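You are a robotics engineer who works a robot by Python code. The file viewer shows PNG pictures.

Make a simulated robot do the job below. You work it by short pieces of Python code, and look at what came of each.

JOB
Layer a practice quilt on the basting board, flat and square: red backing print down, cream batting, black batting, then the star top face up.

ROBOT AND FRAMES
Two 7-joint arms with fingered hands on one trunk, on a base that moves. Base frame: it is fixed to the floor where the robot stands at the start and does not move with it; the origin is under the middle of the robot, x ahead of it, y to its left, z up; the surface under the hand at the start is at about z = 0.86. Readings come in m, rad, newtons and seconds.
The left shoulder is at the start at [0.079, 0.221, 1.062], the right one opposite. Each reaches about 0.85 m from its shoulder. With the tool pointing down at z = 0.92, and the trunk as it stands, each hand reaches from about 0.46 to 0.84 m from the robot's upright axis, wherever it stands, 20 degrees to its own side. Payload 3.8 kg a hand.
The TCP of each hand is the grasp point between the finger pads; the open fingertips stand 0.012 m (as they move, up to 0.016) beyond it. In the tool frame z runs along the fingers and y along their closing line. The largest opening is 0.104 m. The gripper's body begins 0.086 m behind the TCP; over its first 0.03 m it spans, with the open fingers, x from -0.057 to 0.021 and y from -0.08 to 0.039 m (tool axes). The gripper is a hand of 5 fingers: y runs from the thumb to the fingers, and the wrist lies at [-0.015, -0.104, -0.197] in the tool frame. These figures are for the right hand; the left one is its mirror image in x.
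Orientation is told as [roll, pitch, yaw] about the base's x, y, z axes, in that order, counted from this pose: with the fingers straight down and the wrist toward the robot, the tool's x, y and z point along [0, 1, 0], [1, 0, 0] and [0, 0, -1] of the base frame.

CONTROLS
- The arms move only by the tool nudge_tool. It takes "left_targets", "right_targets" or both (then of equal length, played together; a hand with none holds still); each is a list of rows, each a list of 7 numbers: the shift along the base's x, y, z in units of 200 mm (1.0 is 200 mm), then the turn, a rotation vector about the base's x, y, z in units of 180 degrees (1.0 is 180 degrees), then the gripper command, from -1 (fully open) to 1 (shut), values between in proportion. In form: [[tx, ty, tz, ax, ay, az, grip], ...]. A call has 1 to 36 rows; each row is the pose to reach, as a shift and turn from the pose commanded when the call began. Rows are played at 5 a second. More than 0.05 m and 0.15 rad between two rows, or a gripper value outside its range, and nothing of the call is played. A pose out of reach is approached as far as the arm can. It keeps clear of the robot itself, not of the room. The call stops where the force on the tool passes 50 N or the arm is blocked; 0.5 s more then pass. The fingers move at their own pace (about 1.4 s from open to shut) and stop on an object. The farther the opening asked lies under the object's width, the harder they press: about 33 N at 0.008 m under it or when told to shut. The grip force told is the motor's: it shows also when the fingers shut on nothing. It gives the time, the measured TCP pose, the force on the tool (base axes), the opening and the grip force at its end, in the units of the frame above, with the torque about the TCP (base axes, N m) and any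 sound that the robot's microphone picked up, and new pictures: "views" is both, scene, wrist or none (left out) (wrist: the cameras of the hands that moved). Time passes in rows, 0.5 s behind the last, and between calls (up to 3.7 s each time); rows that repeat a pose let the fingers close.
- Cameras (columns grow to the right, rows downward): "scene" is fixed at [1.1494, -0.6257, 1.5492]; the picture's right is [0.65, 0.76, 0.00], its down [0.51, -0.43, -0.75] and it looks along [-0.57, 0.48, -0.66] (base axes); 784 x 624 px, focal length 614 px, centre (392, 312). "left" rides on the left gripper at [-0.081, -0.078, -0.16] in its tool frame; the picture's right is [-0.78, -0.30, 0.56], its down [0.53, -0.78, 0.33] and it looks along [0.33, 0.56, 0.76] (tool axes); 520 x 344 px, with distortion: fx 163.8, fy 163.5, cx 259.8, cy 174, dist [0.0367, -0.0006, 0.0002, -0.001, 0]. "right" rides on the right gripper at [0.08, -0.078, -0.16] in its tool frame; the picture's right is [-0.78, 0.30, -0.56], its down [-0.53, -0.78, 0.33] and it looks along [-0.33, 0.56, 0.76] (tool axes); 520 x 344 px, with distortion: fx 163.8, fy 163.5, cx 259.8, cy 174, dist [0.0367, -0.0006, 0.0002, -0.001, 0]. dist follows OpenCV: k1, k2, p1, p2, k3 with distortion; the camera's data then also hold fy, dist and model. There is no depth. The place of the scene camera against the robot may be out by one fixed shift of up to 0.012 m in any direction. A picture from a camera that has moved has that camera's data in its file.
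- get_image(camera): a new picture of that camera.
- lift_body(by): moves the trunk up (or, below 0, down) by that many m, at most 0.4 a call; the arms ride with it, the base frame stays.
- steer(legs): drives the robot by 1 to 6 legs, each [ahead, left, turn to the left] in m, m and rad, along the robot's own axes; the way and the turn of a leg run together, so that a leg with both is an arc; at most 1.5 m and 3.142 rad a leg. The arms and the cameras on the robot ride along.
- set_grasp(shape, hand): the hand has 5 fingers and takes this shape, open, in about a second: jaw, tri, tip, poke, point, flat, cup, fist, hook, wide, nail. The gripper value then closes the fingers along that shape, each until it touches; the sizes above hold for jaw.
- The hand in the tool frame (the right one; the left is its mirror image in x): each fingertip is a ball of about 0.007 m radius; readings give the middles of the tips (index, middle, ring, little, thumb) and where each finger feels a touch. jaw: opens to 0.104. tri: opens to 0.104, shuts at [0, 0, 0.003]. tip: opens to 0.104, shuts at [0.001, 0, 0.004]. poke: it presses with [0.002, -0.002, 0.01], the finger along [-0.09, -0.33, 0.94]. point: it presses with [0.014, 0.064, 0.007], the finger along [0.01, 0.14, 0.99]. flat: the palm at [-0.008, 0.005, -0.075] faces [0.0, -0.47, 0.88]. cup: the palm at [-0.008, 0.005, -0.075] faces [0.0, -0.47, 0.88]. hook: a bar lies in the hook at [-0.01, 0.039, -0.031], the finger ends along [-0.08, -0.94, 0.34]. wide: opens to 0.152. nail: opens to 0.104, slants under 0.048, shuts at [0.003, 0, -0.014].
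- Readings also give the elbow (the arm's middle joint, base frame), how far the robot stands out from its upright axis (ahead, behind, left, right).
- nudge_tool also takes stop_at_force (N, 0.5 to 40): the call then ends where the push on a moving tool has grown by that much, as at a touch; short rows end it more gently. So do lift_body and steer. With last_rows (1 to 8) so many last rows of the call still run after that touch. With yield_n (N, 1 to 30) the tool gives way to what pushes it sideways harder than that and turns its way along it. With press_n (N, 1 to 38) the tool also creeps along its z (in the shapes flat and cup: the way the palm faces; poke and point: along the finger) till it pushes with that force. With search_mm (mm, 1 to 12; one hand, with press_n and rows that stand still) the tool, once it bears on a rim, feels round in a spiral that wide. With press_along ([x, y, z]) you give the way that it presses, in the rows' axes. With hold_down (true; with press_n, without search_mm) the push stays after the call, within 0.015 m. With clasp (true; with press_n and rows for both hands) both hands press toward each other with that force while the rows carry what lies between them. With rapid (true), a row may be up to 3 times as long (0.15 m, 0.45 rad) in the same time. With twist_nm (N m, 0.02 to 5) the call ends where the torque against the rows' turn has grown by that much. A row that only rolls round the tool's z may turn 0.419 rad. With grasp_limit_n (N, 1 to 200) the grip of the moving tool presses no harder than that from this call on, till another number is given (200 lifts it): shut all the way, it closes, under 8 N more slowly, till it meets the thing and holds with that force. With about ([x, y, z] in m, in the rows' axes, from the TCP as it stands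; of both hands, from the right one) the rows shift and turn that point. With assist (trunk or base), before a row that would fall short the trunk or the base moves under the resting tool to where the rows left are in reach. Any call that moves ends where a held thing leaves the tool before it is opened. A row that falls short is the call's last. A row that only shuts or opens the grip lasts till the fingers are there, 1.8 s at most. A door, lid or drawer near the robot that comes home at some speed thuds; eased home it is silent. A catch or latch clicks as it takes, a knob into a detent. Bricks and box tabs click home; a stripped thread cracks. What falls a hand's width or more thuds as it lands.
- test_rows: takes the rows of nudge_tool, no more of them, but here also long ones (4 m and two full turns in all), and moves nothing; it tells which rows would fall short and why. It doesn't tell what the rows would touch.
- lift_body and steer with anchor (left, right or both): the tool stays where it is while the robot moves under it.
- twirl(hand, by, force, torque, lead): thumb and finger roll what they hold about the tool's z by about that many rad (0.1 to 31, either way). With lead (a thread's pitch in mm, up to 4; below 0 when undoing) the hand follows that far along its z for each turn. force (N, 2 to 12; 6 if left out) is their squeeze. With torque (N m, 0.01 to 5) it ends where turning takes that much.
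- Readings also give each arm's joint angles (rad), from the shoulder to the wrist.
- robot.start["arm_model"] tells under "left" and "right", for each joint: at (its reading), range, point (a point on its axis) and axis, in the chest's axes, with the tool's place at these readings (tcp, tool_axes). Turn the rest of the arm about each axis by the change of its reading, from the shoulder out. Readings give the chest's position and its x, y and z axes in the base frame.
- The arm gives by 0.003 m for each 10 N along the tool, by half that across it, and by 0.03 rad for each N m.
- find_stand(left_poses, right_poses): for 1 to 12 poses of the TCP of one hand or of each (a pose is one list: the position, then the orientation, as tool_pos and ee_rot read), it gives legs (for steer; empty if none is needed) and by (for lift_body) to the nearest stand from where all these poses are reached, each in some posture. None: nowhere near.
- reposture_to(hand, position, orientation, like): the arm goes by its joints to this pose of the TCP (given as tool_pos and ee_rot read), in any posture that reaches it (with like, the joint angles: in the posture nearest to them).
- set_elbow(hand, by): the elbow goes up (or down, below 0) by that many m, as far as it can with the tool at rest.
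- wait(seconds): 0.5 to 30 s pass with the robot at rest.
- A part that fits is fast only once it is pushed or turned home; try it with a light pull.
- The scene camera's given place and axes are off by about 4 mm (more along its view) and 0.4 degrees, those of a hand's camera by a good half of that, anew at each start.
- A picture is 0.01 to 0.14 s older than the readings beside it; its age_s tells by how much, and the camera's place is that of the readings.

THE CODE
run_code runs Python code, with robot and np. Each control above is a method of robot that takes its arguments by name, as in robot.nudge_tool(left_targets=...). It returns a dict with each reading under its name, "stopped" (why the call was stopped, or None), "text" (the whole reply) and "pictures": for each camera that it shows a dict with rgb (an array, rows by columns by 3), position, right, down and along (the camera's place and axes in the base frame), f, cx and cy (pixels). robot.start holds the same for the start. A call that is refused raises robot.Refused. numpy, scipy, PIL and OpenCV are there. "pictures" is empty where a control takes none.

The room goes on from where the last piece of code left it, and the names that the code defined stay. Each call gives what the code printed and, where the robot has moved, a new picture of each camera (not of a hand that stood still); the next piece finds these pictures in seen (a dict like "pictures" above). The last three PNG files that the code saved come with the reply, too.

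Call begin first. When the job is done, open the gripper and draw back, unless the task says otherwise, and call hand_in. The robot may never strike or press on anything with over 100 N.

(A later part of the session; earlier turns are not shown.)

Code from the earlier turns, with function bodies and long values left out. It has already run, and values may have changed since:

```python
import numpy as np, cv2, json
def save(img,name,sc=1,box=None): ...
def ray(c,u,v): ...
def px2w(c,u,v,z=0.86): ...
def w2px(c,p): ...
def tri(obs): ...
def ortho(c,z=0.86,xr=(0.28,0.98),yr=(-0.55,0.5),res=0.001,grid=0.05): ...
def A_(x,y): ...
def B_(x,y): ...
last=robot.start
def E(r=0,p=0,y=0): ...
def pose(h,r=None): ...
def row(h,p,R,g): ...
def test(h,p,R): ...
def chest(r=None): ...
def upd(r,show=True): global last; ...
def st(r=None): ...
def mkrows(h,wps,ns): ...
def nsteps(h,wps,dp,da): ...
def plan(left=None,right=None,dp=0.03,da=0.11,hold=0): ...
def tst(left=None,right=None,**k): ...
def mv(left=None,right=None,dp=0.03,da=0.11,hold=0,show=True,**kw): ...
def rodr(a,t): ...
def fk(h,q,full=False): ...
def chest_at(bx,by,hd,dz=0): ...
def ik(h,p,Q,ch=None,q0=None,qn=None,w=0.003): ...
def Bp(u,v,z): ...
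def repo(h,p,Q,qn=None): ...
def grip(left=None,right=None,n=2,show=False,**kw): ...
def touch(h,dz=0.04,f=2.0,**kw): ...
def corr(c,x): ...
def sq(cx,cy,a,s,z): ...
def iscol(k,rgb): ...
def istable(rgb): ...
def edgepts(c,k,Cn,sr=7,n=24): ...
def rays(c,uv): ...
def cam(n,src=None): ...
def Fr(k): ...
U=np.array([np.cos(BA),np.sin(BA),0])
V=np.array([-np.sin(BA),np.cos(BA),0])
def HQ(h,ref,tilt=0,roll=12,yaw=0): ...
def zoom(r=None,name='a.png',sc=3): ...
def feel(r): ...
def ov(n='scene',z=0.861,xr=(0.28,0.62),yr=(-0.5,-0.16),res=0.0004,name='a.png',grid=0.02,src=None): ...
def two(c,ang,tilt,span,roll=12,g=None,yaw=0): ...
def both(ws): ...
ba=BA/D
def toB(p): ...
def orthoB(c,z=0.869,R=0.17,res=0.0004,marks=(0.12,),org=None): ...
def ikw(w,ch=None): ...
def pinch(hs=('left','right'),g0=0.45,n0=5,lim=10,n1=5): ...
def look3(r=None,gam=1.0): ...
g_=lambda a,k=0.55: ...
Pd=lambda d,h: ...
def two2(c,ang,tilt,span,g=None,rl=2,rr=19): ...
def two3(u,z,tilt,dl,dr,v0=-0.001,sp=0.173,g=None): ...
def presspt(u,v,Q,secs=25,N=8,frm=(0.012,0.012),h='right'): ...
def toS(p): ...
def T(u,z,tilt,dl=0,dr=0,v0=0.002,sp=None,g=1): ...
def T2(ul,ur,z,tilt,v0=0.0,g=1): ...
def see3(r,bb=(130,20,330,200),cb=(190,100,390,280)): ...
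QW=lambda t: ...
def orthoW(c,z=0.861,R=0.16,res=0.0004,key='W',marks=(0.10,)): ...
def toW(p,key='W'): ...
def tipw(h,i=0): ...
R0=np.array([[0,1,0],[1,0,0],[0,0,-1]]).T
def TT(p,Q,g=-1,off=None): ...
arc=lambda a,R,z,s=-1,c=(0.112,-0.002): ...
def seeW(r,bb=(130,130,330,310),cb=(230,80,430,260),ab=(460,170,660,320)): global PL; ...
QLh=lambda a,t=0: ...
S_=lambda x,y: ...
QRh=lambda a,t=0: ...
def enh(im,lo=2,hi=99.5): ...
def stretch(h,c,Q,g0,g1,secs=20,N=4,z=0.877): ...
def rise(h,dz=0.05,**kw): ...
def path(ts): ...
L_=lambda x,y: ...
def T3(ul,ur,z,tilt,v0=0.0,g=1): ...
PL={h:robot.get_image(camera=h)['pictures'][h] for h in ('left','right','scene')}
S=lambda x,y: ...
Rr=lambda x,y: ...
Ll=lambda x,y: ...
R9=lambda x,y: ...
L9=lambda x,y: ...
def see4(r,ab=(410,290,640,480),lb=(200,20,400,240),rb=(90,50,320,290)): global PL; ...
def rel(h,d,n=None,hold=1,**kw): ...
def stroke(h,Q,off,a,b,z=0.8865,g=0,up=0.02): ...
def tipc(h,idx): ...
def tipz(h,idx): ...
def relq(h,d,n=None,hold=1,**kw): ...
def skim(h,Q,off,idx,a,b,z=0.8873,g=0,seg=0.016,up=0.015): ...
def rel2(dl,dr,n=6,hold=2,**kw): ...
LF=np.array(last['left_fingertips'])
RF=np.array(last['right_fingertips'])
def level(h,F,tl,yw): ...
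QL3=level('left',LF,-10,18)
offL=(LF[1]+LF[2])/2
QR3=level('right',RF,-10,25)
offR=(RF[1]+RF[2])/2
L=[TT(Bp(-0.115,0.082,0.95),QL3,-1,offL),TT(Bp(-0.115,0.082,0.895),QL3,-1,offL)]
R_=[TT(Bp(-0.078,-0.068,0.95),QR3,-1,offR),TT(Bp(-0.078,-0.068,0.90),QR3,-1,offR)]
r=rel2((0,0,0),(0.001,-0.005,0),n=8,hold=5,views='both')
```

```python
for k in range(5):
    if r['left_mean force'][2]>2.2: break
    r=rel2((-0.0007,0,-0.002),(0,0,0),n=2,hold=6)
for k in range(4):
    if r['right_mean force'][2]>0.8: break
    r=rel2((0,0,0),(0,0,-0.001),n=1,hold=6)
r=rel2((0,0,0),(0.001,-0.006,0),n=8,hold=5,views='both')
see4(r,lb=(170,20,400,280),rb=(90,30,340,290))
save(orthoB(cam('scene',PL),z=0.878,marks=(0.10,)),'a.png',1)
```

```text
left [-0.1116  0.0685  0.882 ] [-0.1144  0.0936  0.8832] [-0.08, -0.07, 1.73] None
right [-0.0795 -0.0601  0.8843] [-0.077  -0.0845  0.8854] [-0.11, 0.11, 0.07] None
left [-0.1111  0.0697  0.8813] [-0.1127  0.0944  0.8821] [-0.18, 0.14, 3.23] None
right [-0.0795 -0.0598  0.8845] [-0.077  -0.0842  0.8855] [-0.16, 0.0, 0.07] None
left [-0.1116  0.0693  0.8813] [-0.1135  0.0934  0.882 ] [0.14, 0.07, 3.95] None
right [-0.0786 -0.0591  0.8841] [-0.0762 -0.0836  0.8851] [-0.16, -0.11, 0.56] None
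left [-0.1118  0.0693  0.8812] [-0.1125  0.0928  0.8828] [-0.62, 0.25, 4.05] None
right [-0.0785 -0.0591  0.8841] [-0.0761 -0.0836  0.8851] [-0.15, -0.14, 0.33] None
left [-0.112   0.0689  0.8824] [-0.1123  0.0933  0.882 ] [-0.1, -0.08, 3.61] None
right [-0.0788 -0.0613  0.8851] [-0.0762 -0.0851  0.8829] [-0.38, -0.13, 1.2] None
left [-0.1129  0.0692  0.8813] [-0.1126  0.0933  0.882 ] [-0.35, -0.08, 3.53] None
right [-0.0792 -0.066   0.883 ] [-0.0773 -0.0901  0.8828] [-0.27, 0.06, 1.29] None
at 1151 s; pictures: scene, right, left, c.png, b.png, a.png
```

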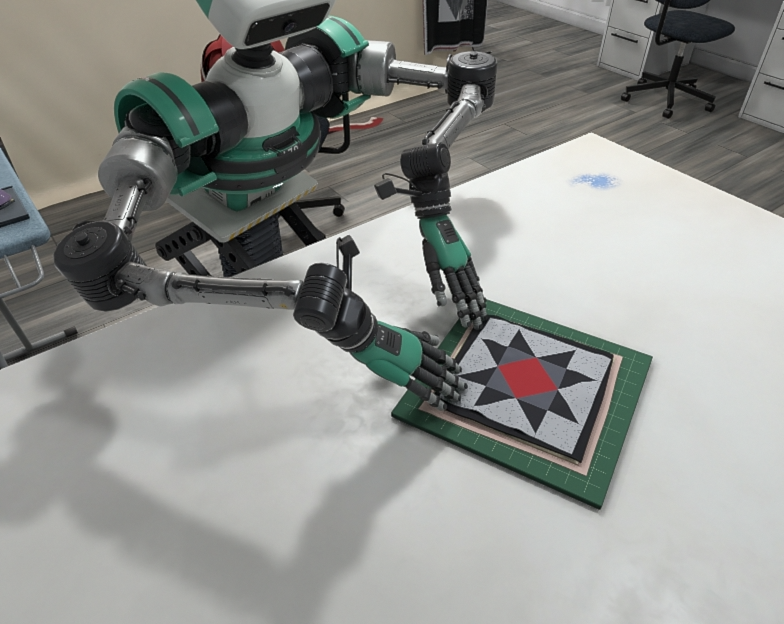

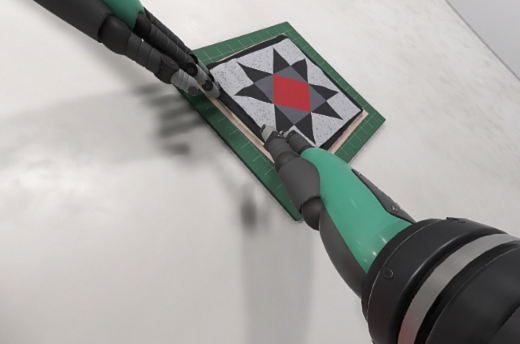

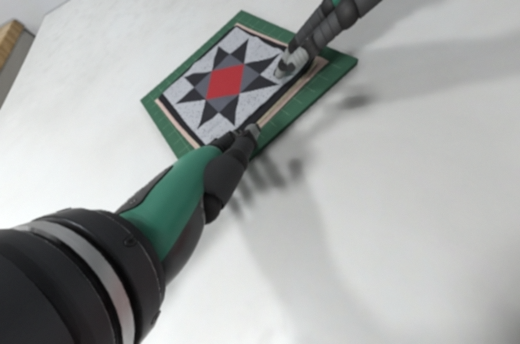

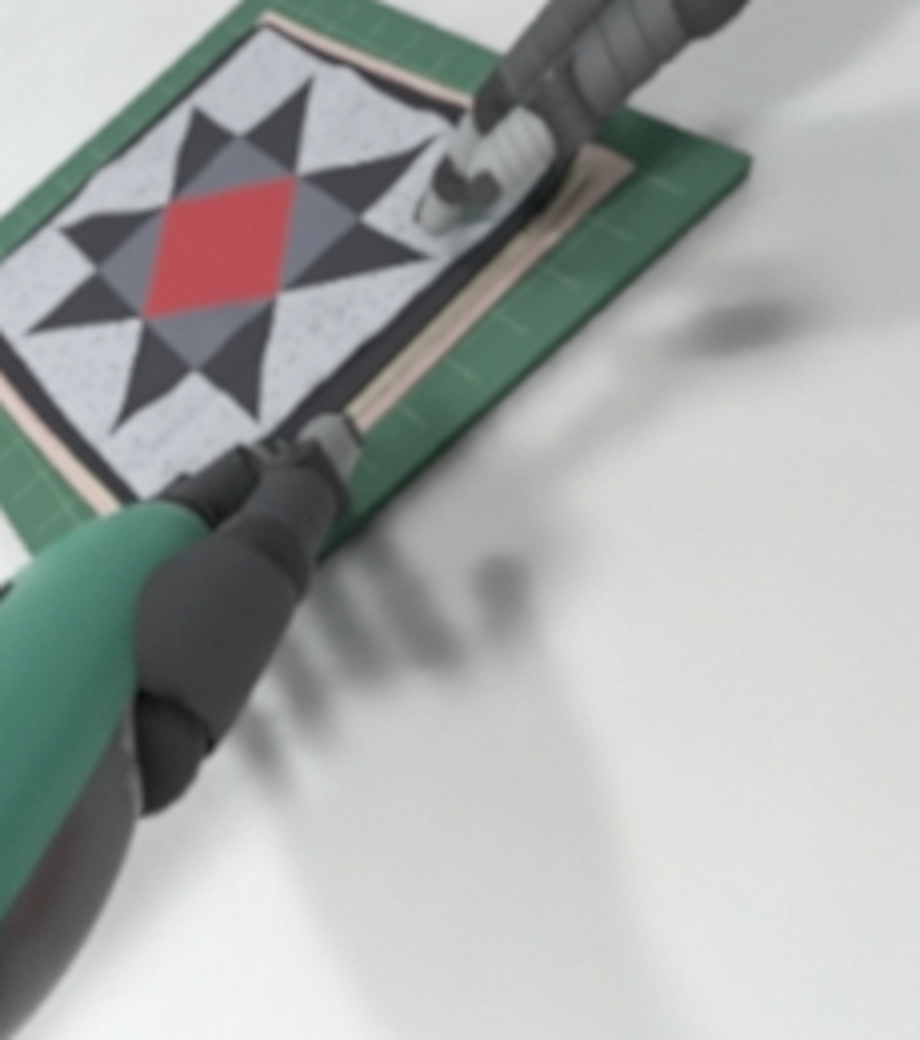

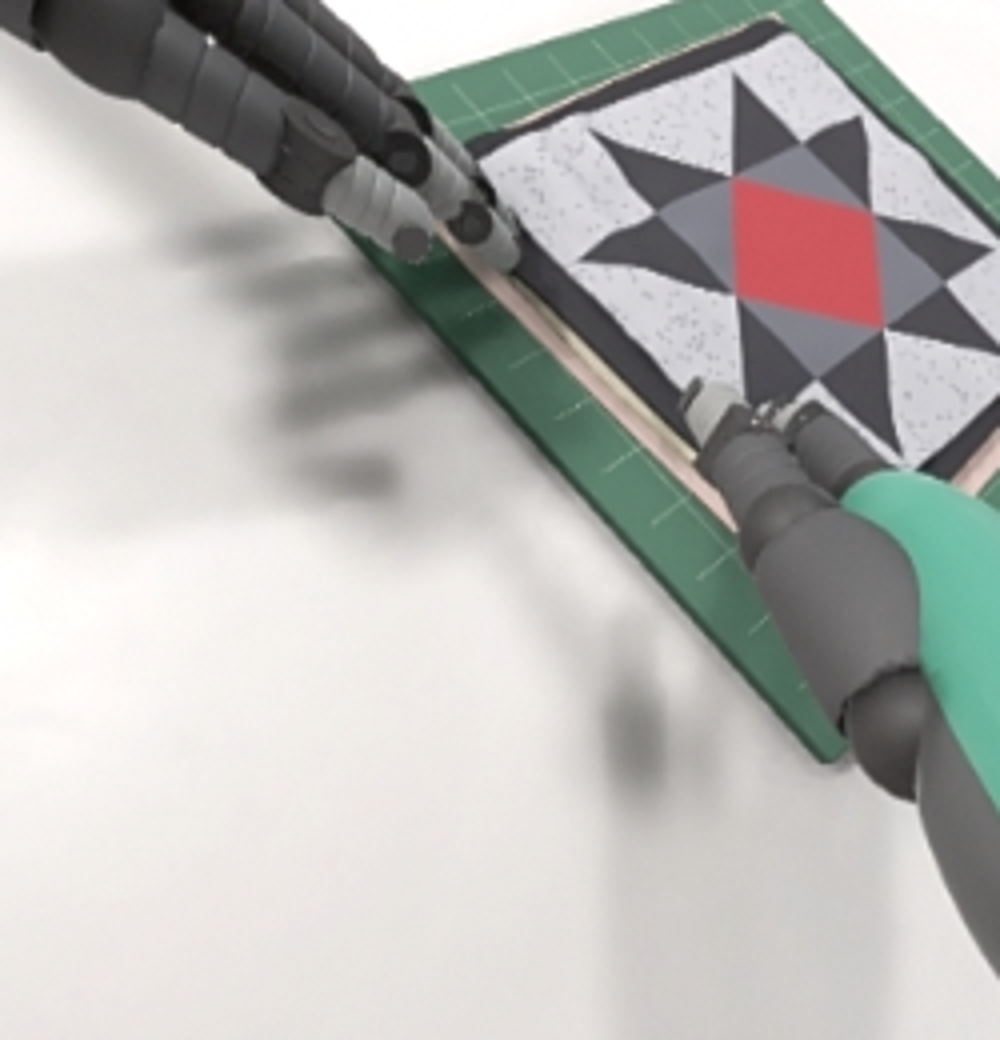

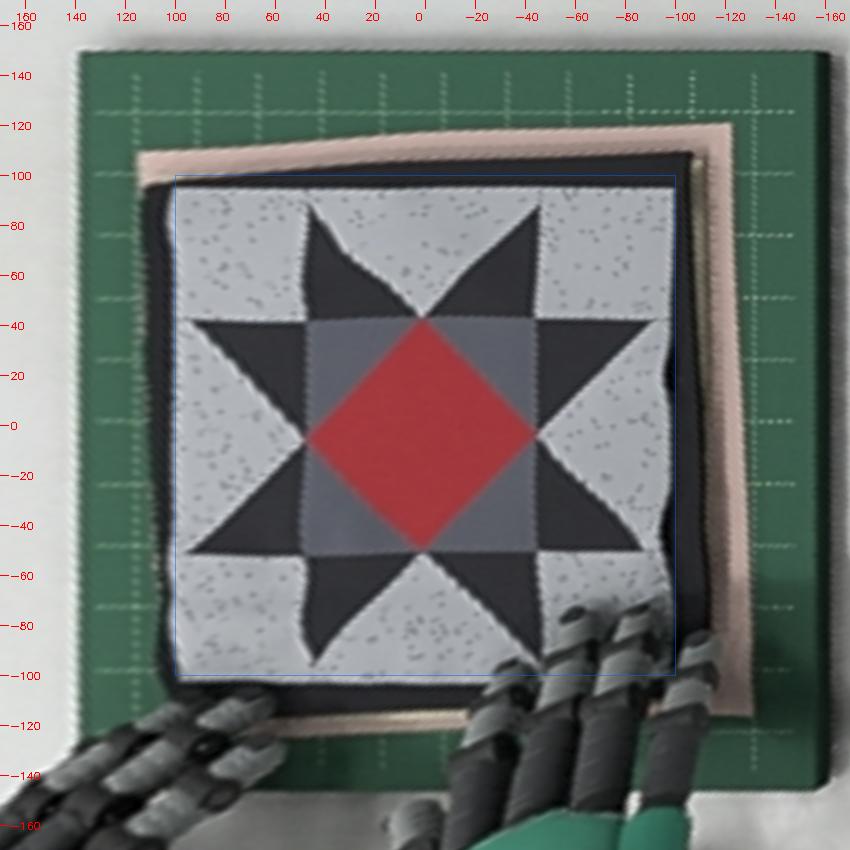

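```python
r=rel2((0,0,0),(0,0,0.012),n=4,hold=0)
r=rel2((0,0,0),(-0.002,0.022,0),n=3,hold=1)
r=rel2((0,0,0),(0,0,-0.012),n=6,hold=5)
for k in range(4):
    if r['right_mean force'][2]>2.2: break
    r=rel2((0,0,0),(0,0,-0.0012),n=1,hold=6)
r=rel2((0,0,0),(0.001,-0.008,0),n=10,hold=5,views='both')
see4(r,lb=(170,20,400,280),rb=(90,30,340,290))
save(orthoB(cam('scene',PL),z=0.878,marks=(0.10,)),'a.png',1)
```

```text
left [-0.1113  0.0695  0.8814] [-0.1127  0.0925  0.8813] None None
right [-0.0782 -0.0677  0.895 ] [-0.076  -0.0915  0.8932] None None
left [-0.113   0.0688  0.881 ] [-0.1127  0.0928  0.8813] None None
right [-0.0816 -0.0452  0.8962] [-0.0794 -0.069   0.8944] None None
left [-0.1118  0.0696  0.8818] [-0.1138  0.0936  0.8829] [0.14, -0.08, 3.2] None
right [-0.0803 -0.044   0.8855] [-0.0771 -0.0691  0.8839] [-0.01, -0.16, 1.43] None
left [-0.1119  0.0691  0.8823] [-0.1096  0.0939  0.8854] [-0.24, 0.29, 3.69] None
right [-0.0807 -0.0454  0.8852] [-0.0774 -0.0705  0.8837] [-0.29, -0.12, 2.29] None
left [-0.1125  0.0699  0.8813] [-0.1129  0.0936  0.8819] [0.08, -0.26, 3.33] None
right [-0.077  -0.0512  0.8822] [-0.0749 -0.0754  0.8823] [-0.47, 1.08, 2.41] None
at 1162 s; pictures: scene, right, c.png, b.png, a.png
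```

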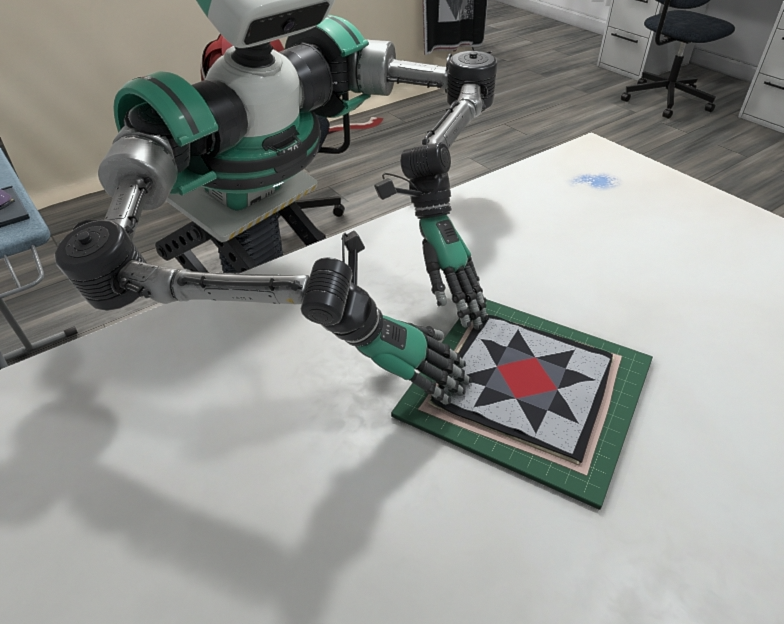

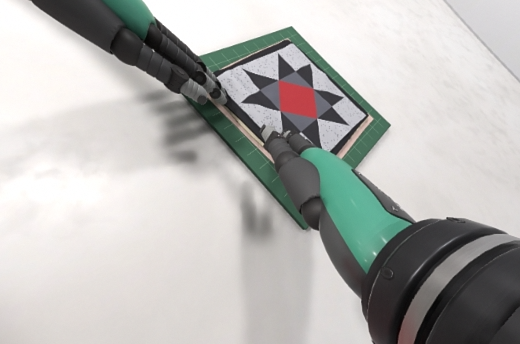

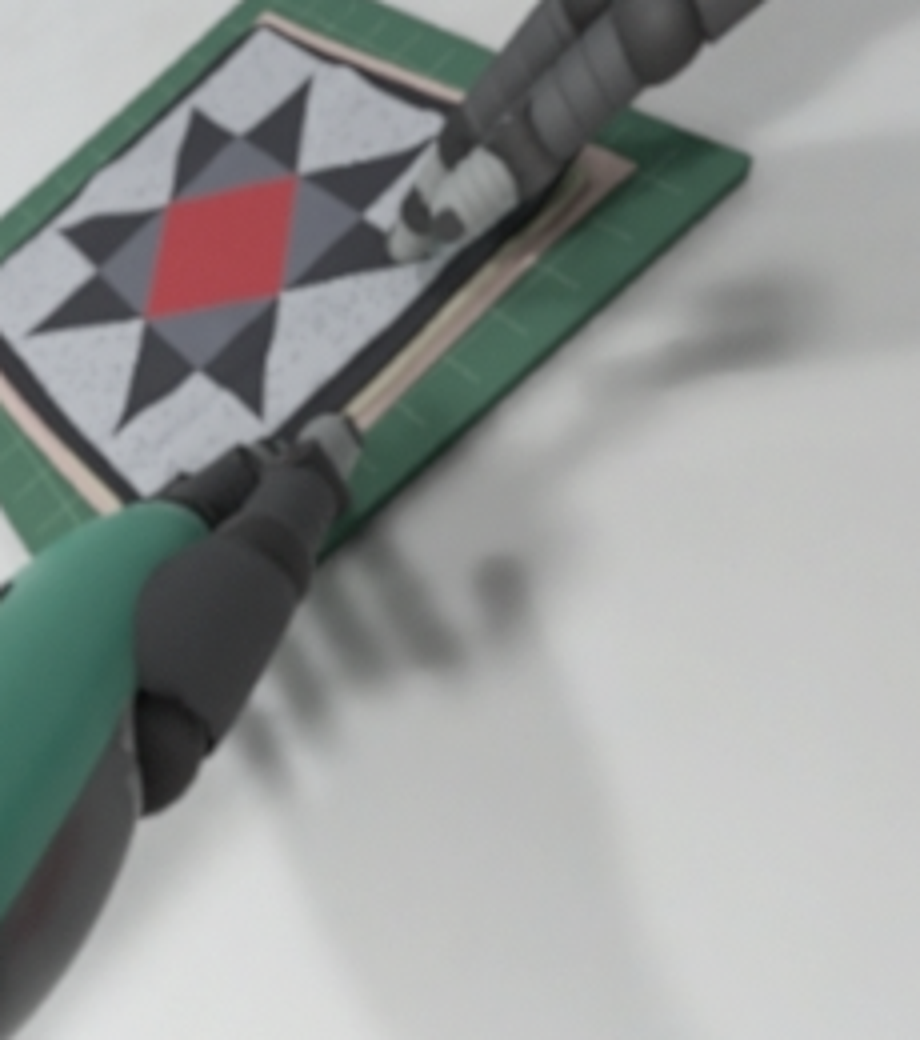

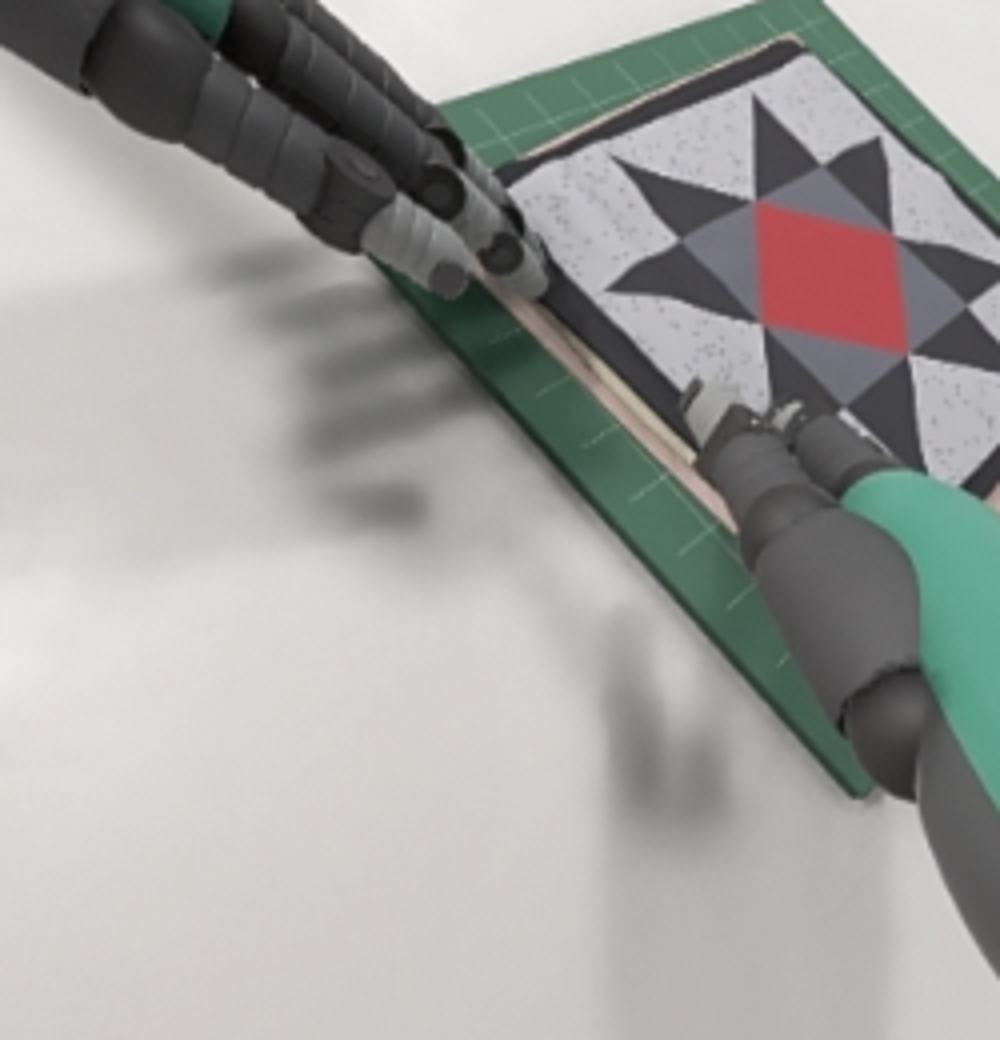

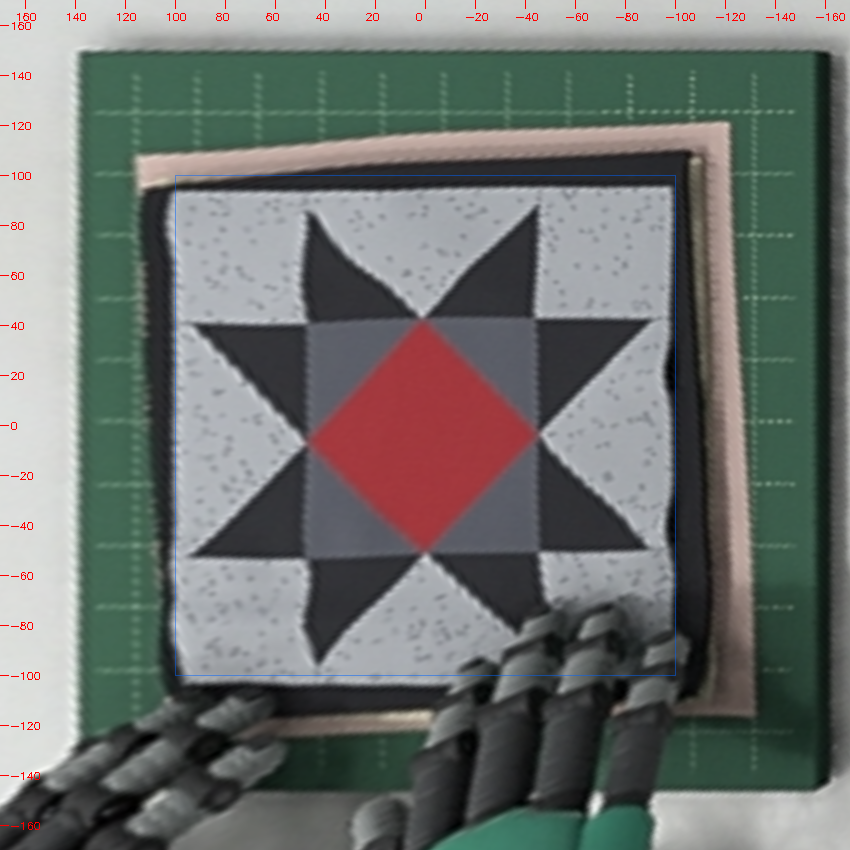

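```python
r=rel2((0,0,0),(0,0,0.014),n=7,hold=0)
r=rel2((0,0,0.016),(0,0,0.02),n=8,hold=0)
r=rel2((-0.01,0.04,0.05),(-0.04,-0.05,0.05),n=5,hold=2,views='both')
see4(r,lb=(170,20,400,280),rb=(110,10,350,250))
save(orthoB(cam('scene',PL),z=0.878,marks=(0.10,)),'a.png',1)
```

```text
left [-0.1123  0.0699  0.8812] [-0.1132  0.092   0.8819] None None
right [-0.0783 -0.0518  0.8955] [-0.0767 -0.0765  0.8957] None None
left [-0.1129  0.0706  0.8949] [-0.114   0.0936  0.8941] None None
right [-0.0792 -0.0541  0.9142] [-0.0777 -0.0788  0.9144] None None
left [-0.1241  0.1094  0.9461] [-0.1252  0.1324  0.9453] [-0.38, 0.09, 0.07] None
right [-0.1198 -0.1042  0.9637] [-0.1182 -0.1272  0.9642] [-0.31, -0.2, 0.39] None
at 1167 s; pictures: scene, right, left, c.png, b.png, a.png
```

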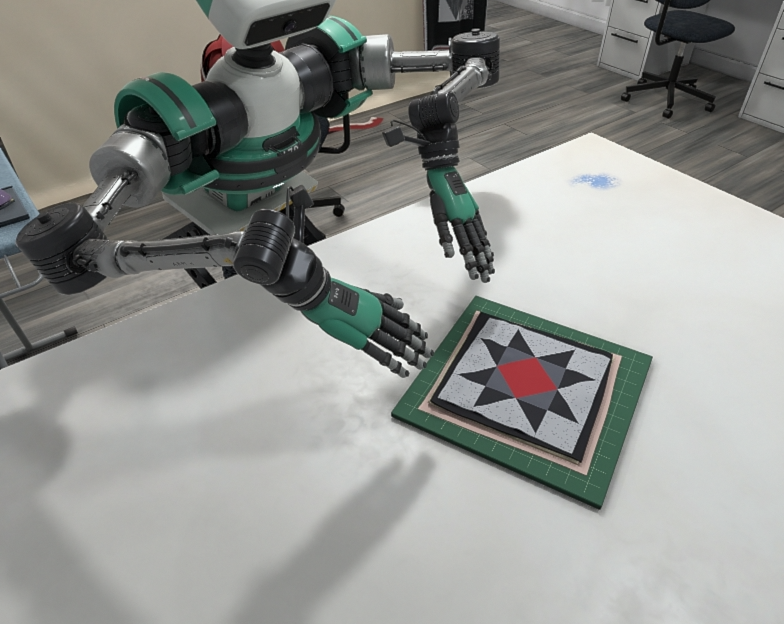

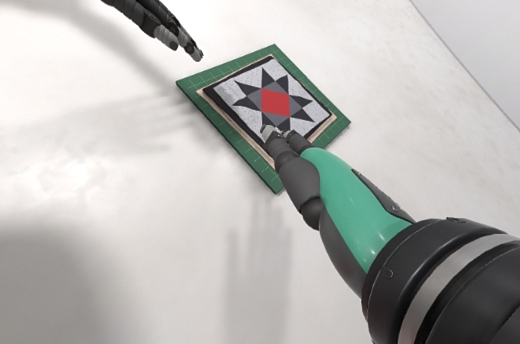

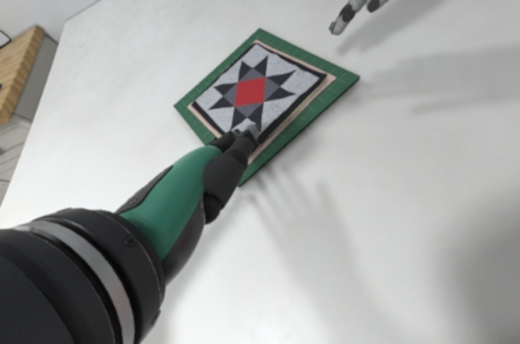

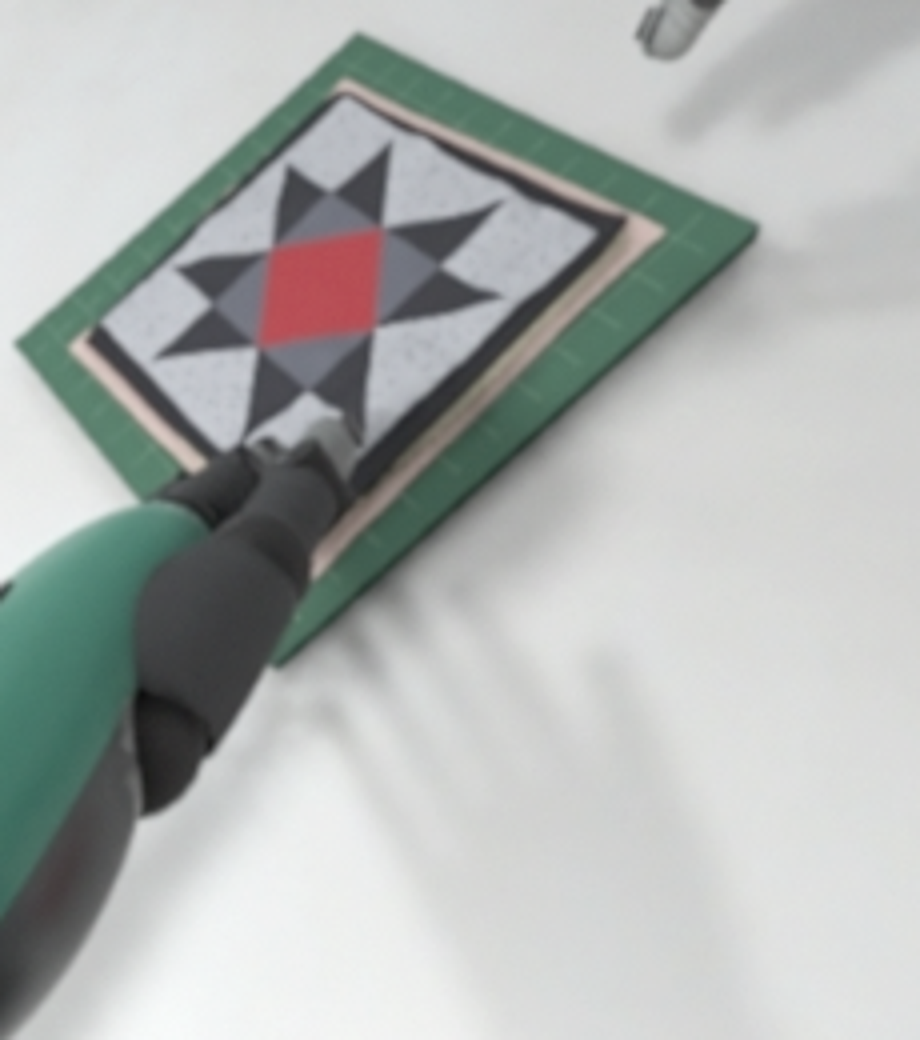

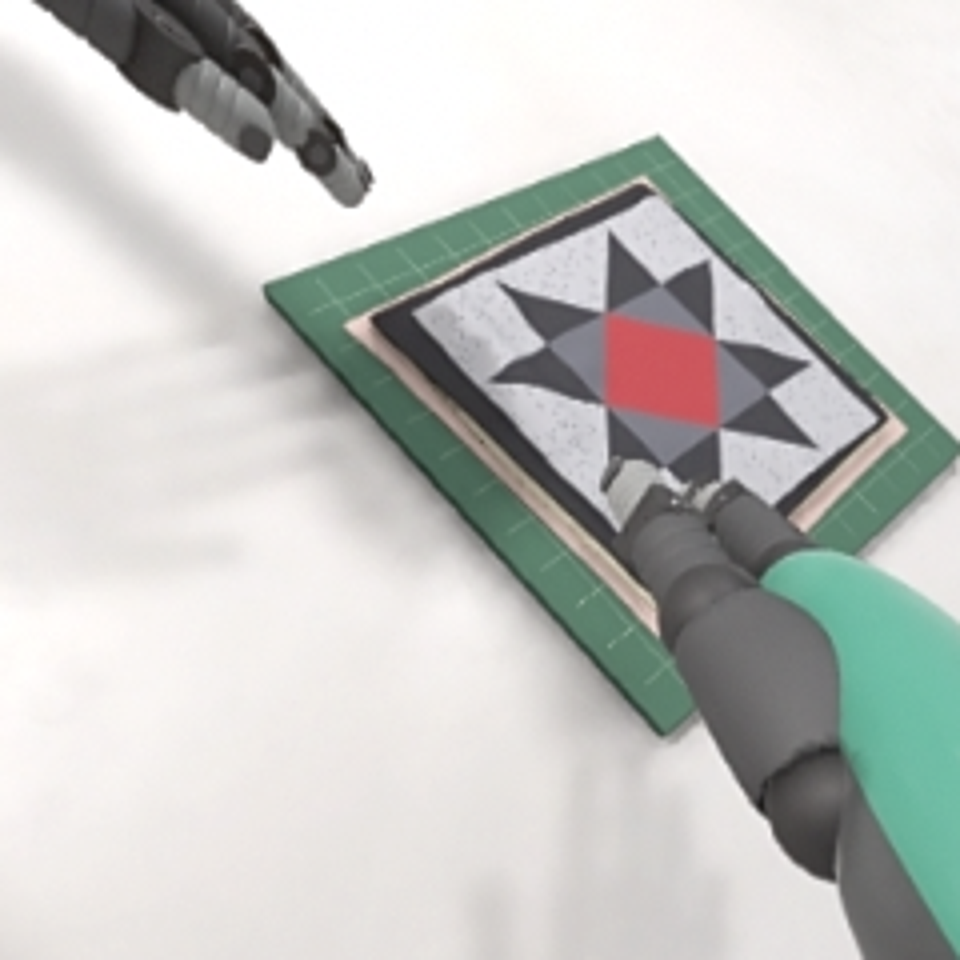

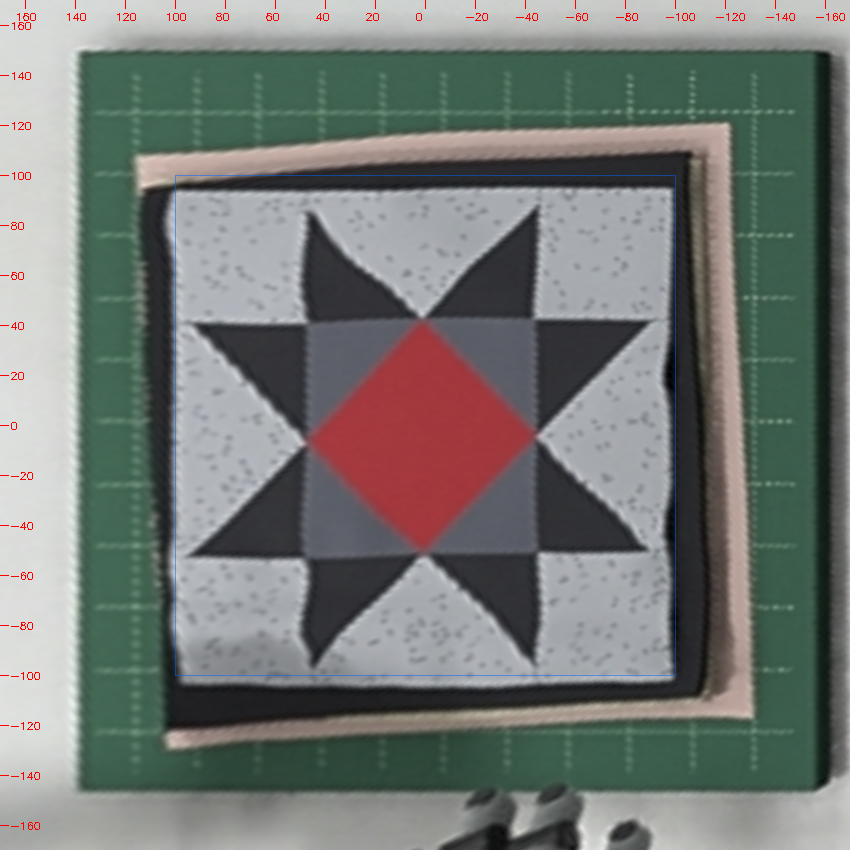

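```python
LF=np.array(last['left_fingertips']);RF=np.array(last['right_fingertips'])
QL4=level('left',LF,-8,20);offL=(LF[1]+LF[2])/2
QR4=level('right',RF,-10,30);offR=(RF[1]+RF[2])/2
L=[TT(Bp(0.062,0.074,0.95),QL4,-1,offL),TT(Bp(0.062,0.074,0.90),QL4,-1,offL)]
R_=[TT(Bp(-0.078,-0.076,0.95),QR4,-1,offR),TT(Bp(-0.078,-0.076,0.90),QR4,-1,offR)]
t=tst(left=L+[TT(Bp(0.07,0.074,0.878),QL4,-1,offL)],right=R_+[TT(Bp(-0.078,-0.076,0.878),QR4,-1,offR)],dp=0.05);print(t[:400])
if 'every row' in t:
    r=mv(left=L,right=R_,dp=0.02,hold=2,show=False)
    r=rel2((0,0,0.890-tipz('left',(1,2))),(0,0,0.890-tipz('right',(1,2))))
    r=rel2((0,0,0.8825-tipz('left',(1,2))),(-0.001,0,0.8825-tipz('right',(1,2))),hold=5)
    for k in range(4):
        dl=-0.0012 if r['left_mean force'][2]<2 else 0;dr=-0.0012 if r['right_mean force'][2]<2 else 0
        if dl==0 and dr==0: break
        r=rel2((0,0,dl),(0,0,dr),n=1,hold=6)
    r=rel2((0.0035,-0.0007,0),(-0.001,0.0007,0),n=6,hold=4,views='both')
    see4(r,lb=(170,20,400,280),rb=(90,10,340,270))
    save(orthoB(cam('scene',PL),z=0.878,marks=(0.10,)),'a.png',1)
```

```text
every row is in reach
left [0.0637 0.0638 0.8895] [0.0635 0.0869 0.8895] [0.4, 0.34, 0.33] None
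right [-0.0791 -0.0637  0.8892] [-0.0755 -0.0865  0.8894] [0.31, -0.08, -0.48] None
left [0.0647 0.0621 0.8837] [0.0644 0.0855 0.885 ] [-0.22, -0.01, 1.62] None
right [-0.0784 -0.0642  0.8862] [-0.0737 -0.0867  0.8848] [-0.01, 0.29, 1.08] None
left [0.0662 0.0634 0.8843] [0.0631 0.0869 0.8828] [-0.13, 0.26, 2.24] None
right [-0.0796 -0.0647  0.882 ] [-0.0755 -0.0869  0.8833] [0.21, 0.06, 1.34] None
left [0.0615 0.0607 0.8836] [0.0631 0.0851 0.883 ] [0.09, 0.37, 1.96] None
right [-0.0819 -0.0622  0.8839] [-0.0772 -0.0862  0.8818] [0.31, 0.2, 1.87] None
left [0.0645 0.0603 0.8855] [0.0627 0.0852 0.8832] [-0.66, 0.48, 3.49] None
right [-0.0795 -0.0642  0.8832] [-0.0765 -0.0867  0.8831] [-0.16, -0.28, 2.58] None
left [0.067  0.0619 0.8822] [0.068  0.0869 0.8841] [-0.43, 0.42, 2.76] None
right [-0.0816 -0.0629  0.884 ] [-0.0782 -0.0852  0.8831] [0.36, -0.4, 2.58] None
at 1183 s; pictures: scene, right, left, c.png, b.png, a.png
```

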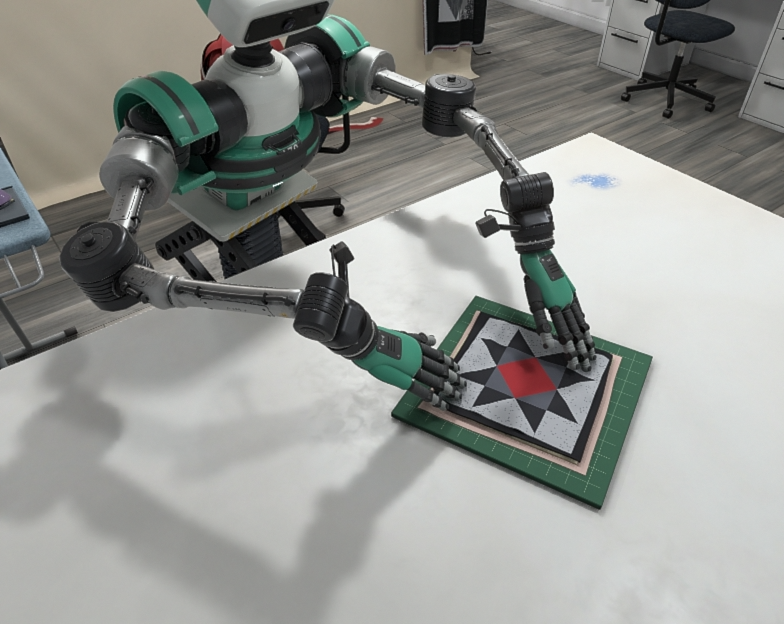

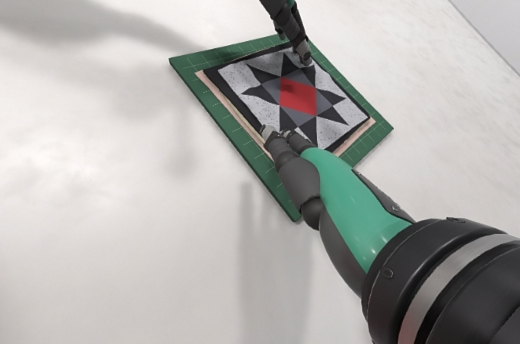

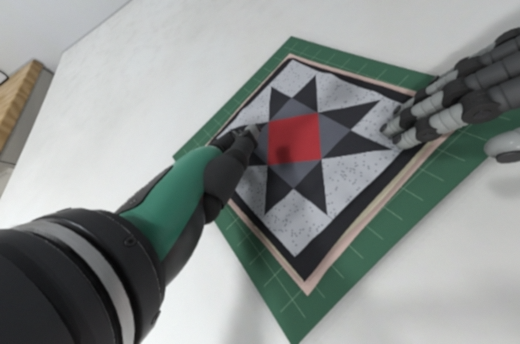

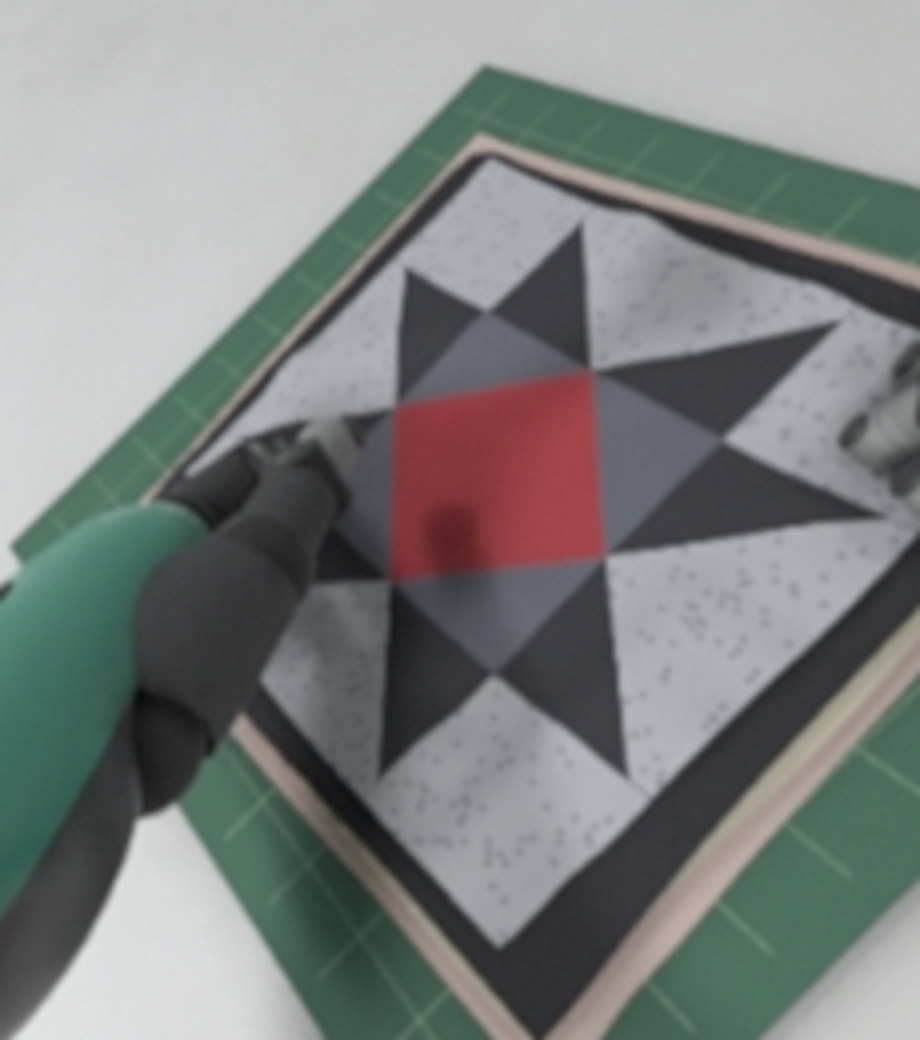

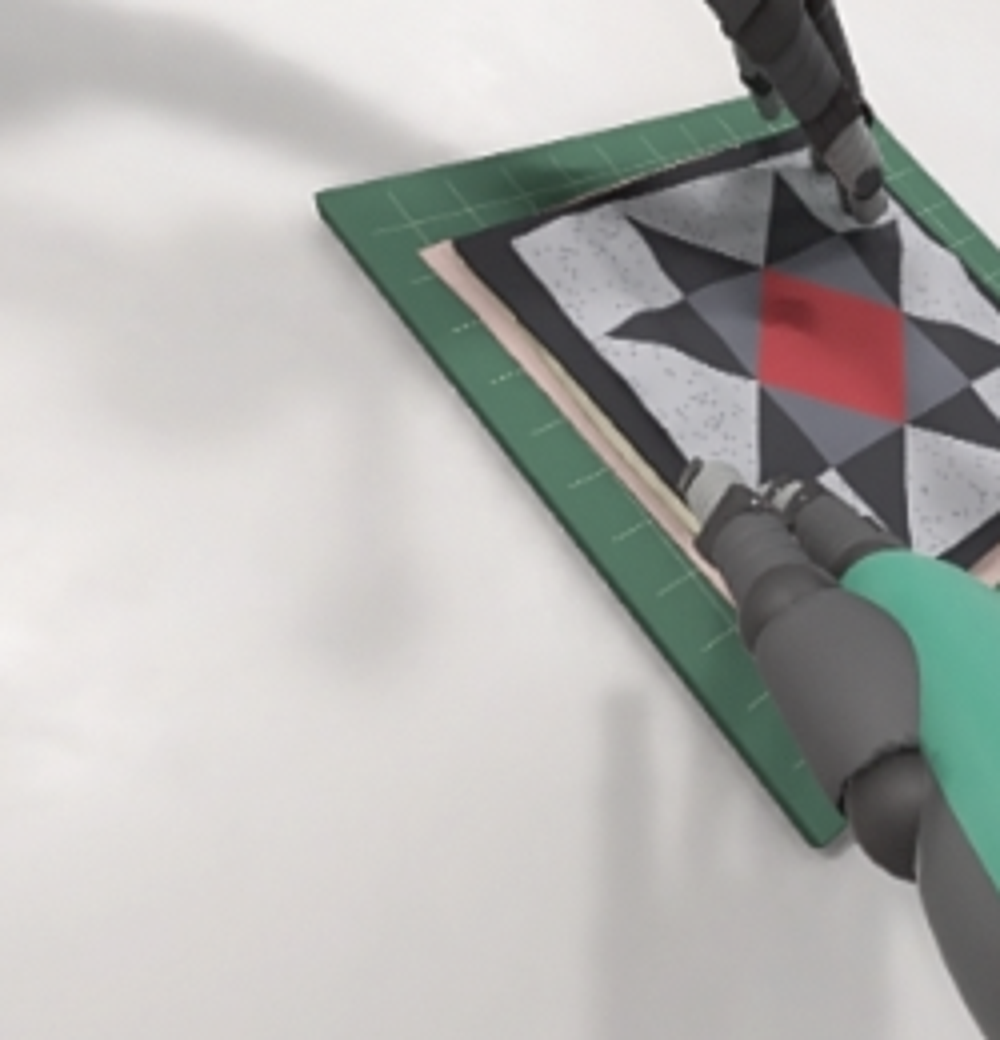

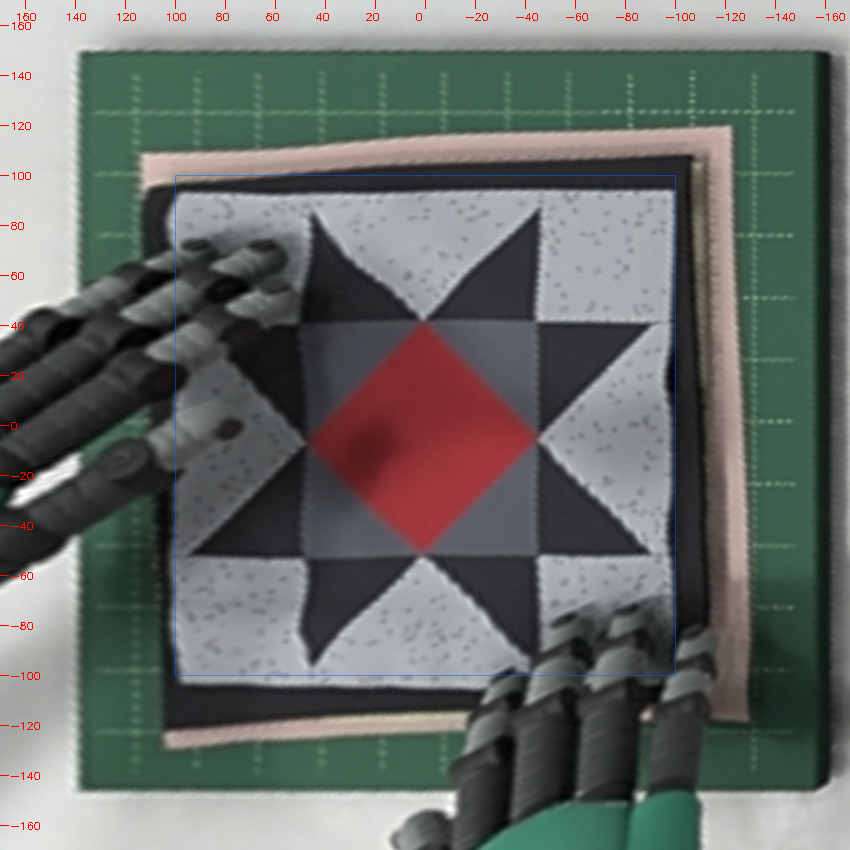

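```python
r=rel2((0.005,-0.001,0),(0.0,0.0015,0),n=8,hold=4,views='both')
see4(r,lb=(170,20,400,280),rb=(90,10,340,270))
save(orthoB(cam('scene',PL),z=0.878,marks=(0.10,)),'a.png',1)
```

```text
left [0.0714 0.0603 0.8835] [0.0718 0.0841 0.8832] [-0.78, -0.25, 2.49] None
right [-0.081  -0.0629  0.8834] [-0.0776 -0.0862  0.8825] [0.47, -0.45, 2.86] None
at 1186 s; pictures: scene, left, c.png, b.png, a.png
```

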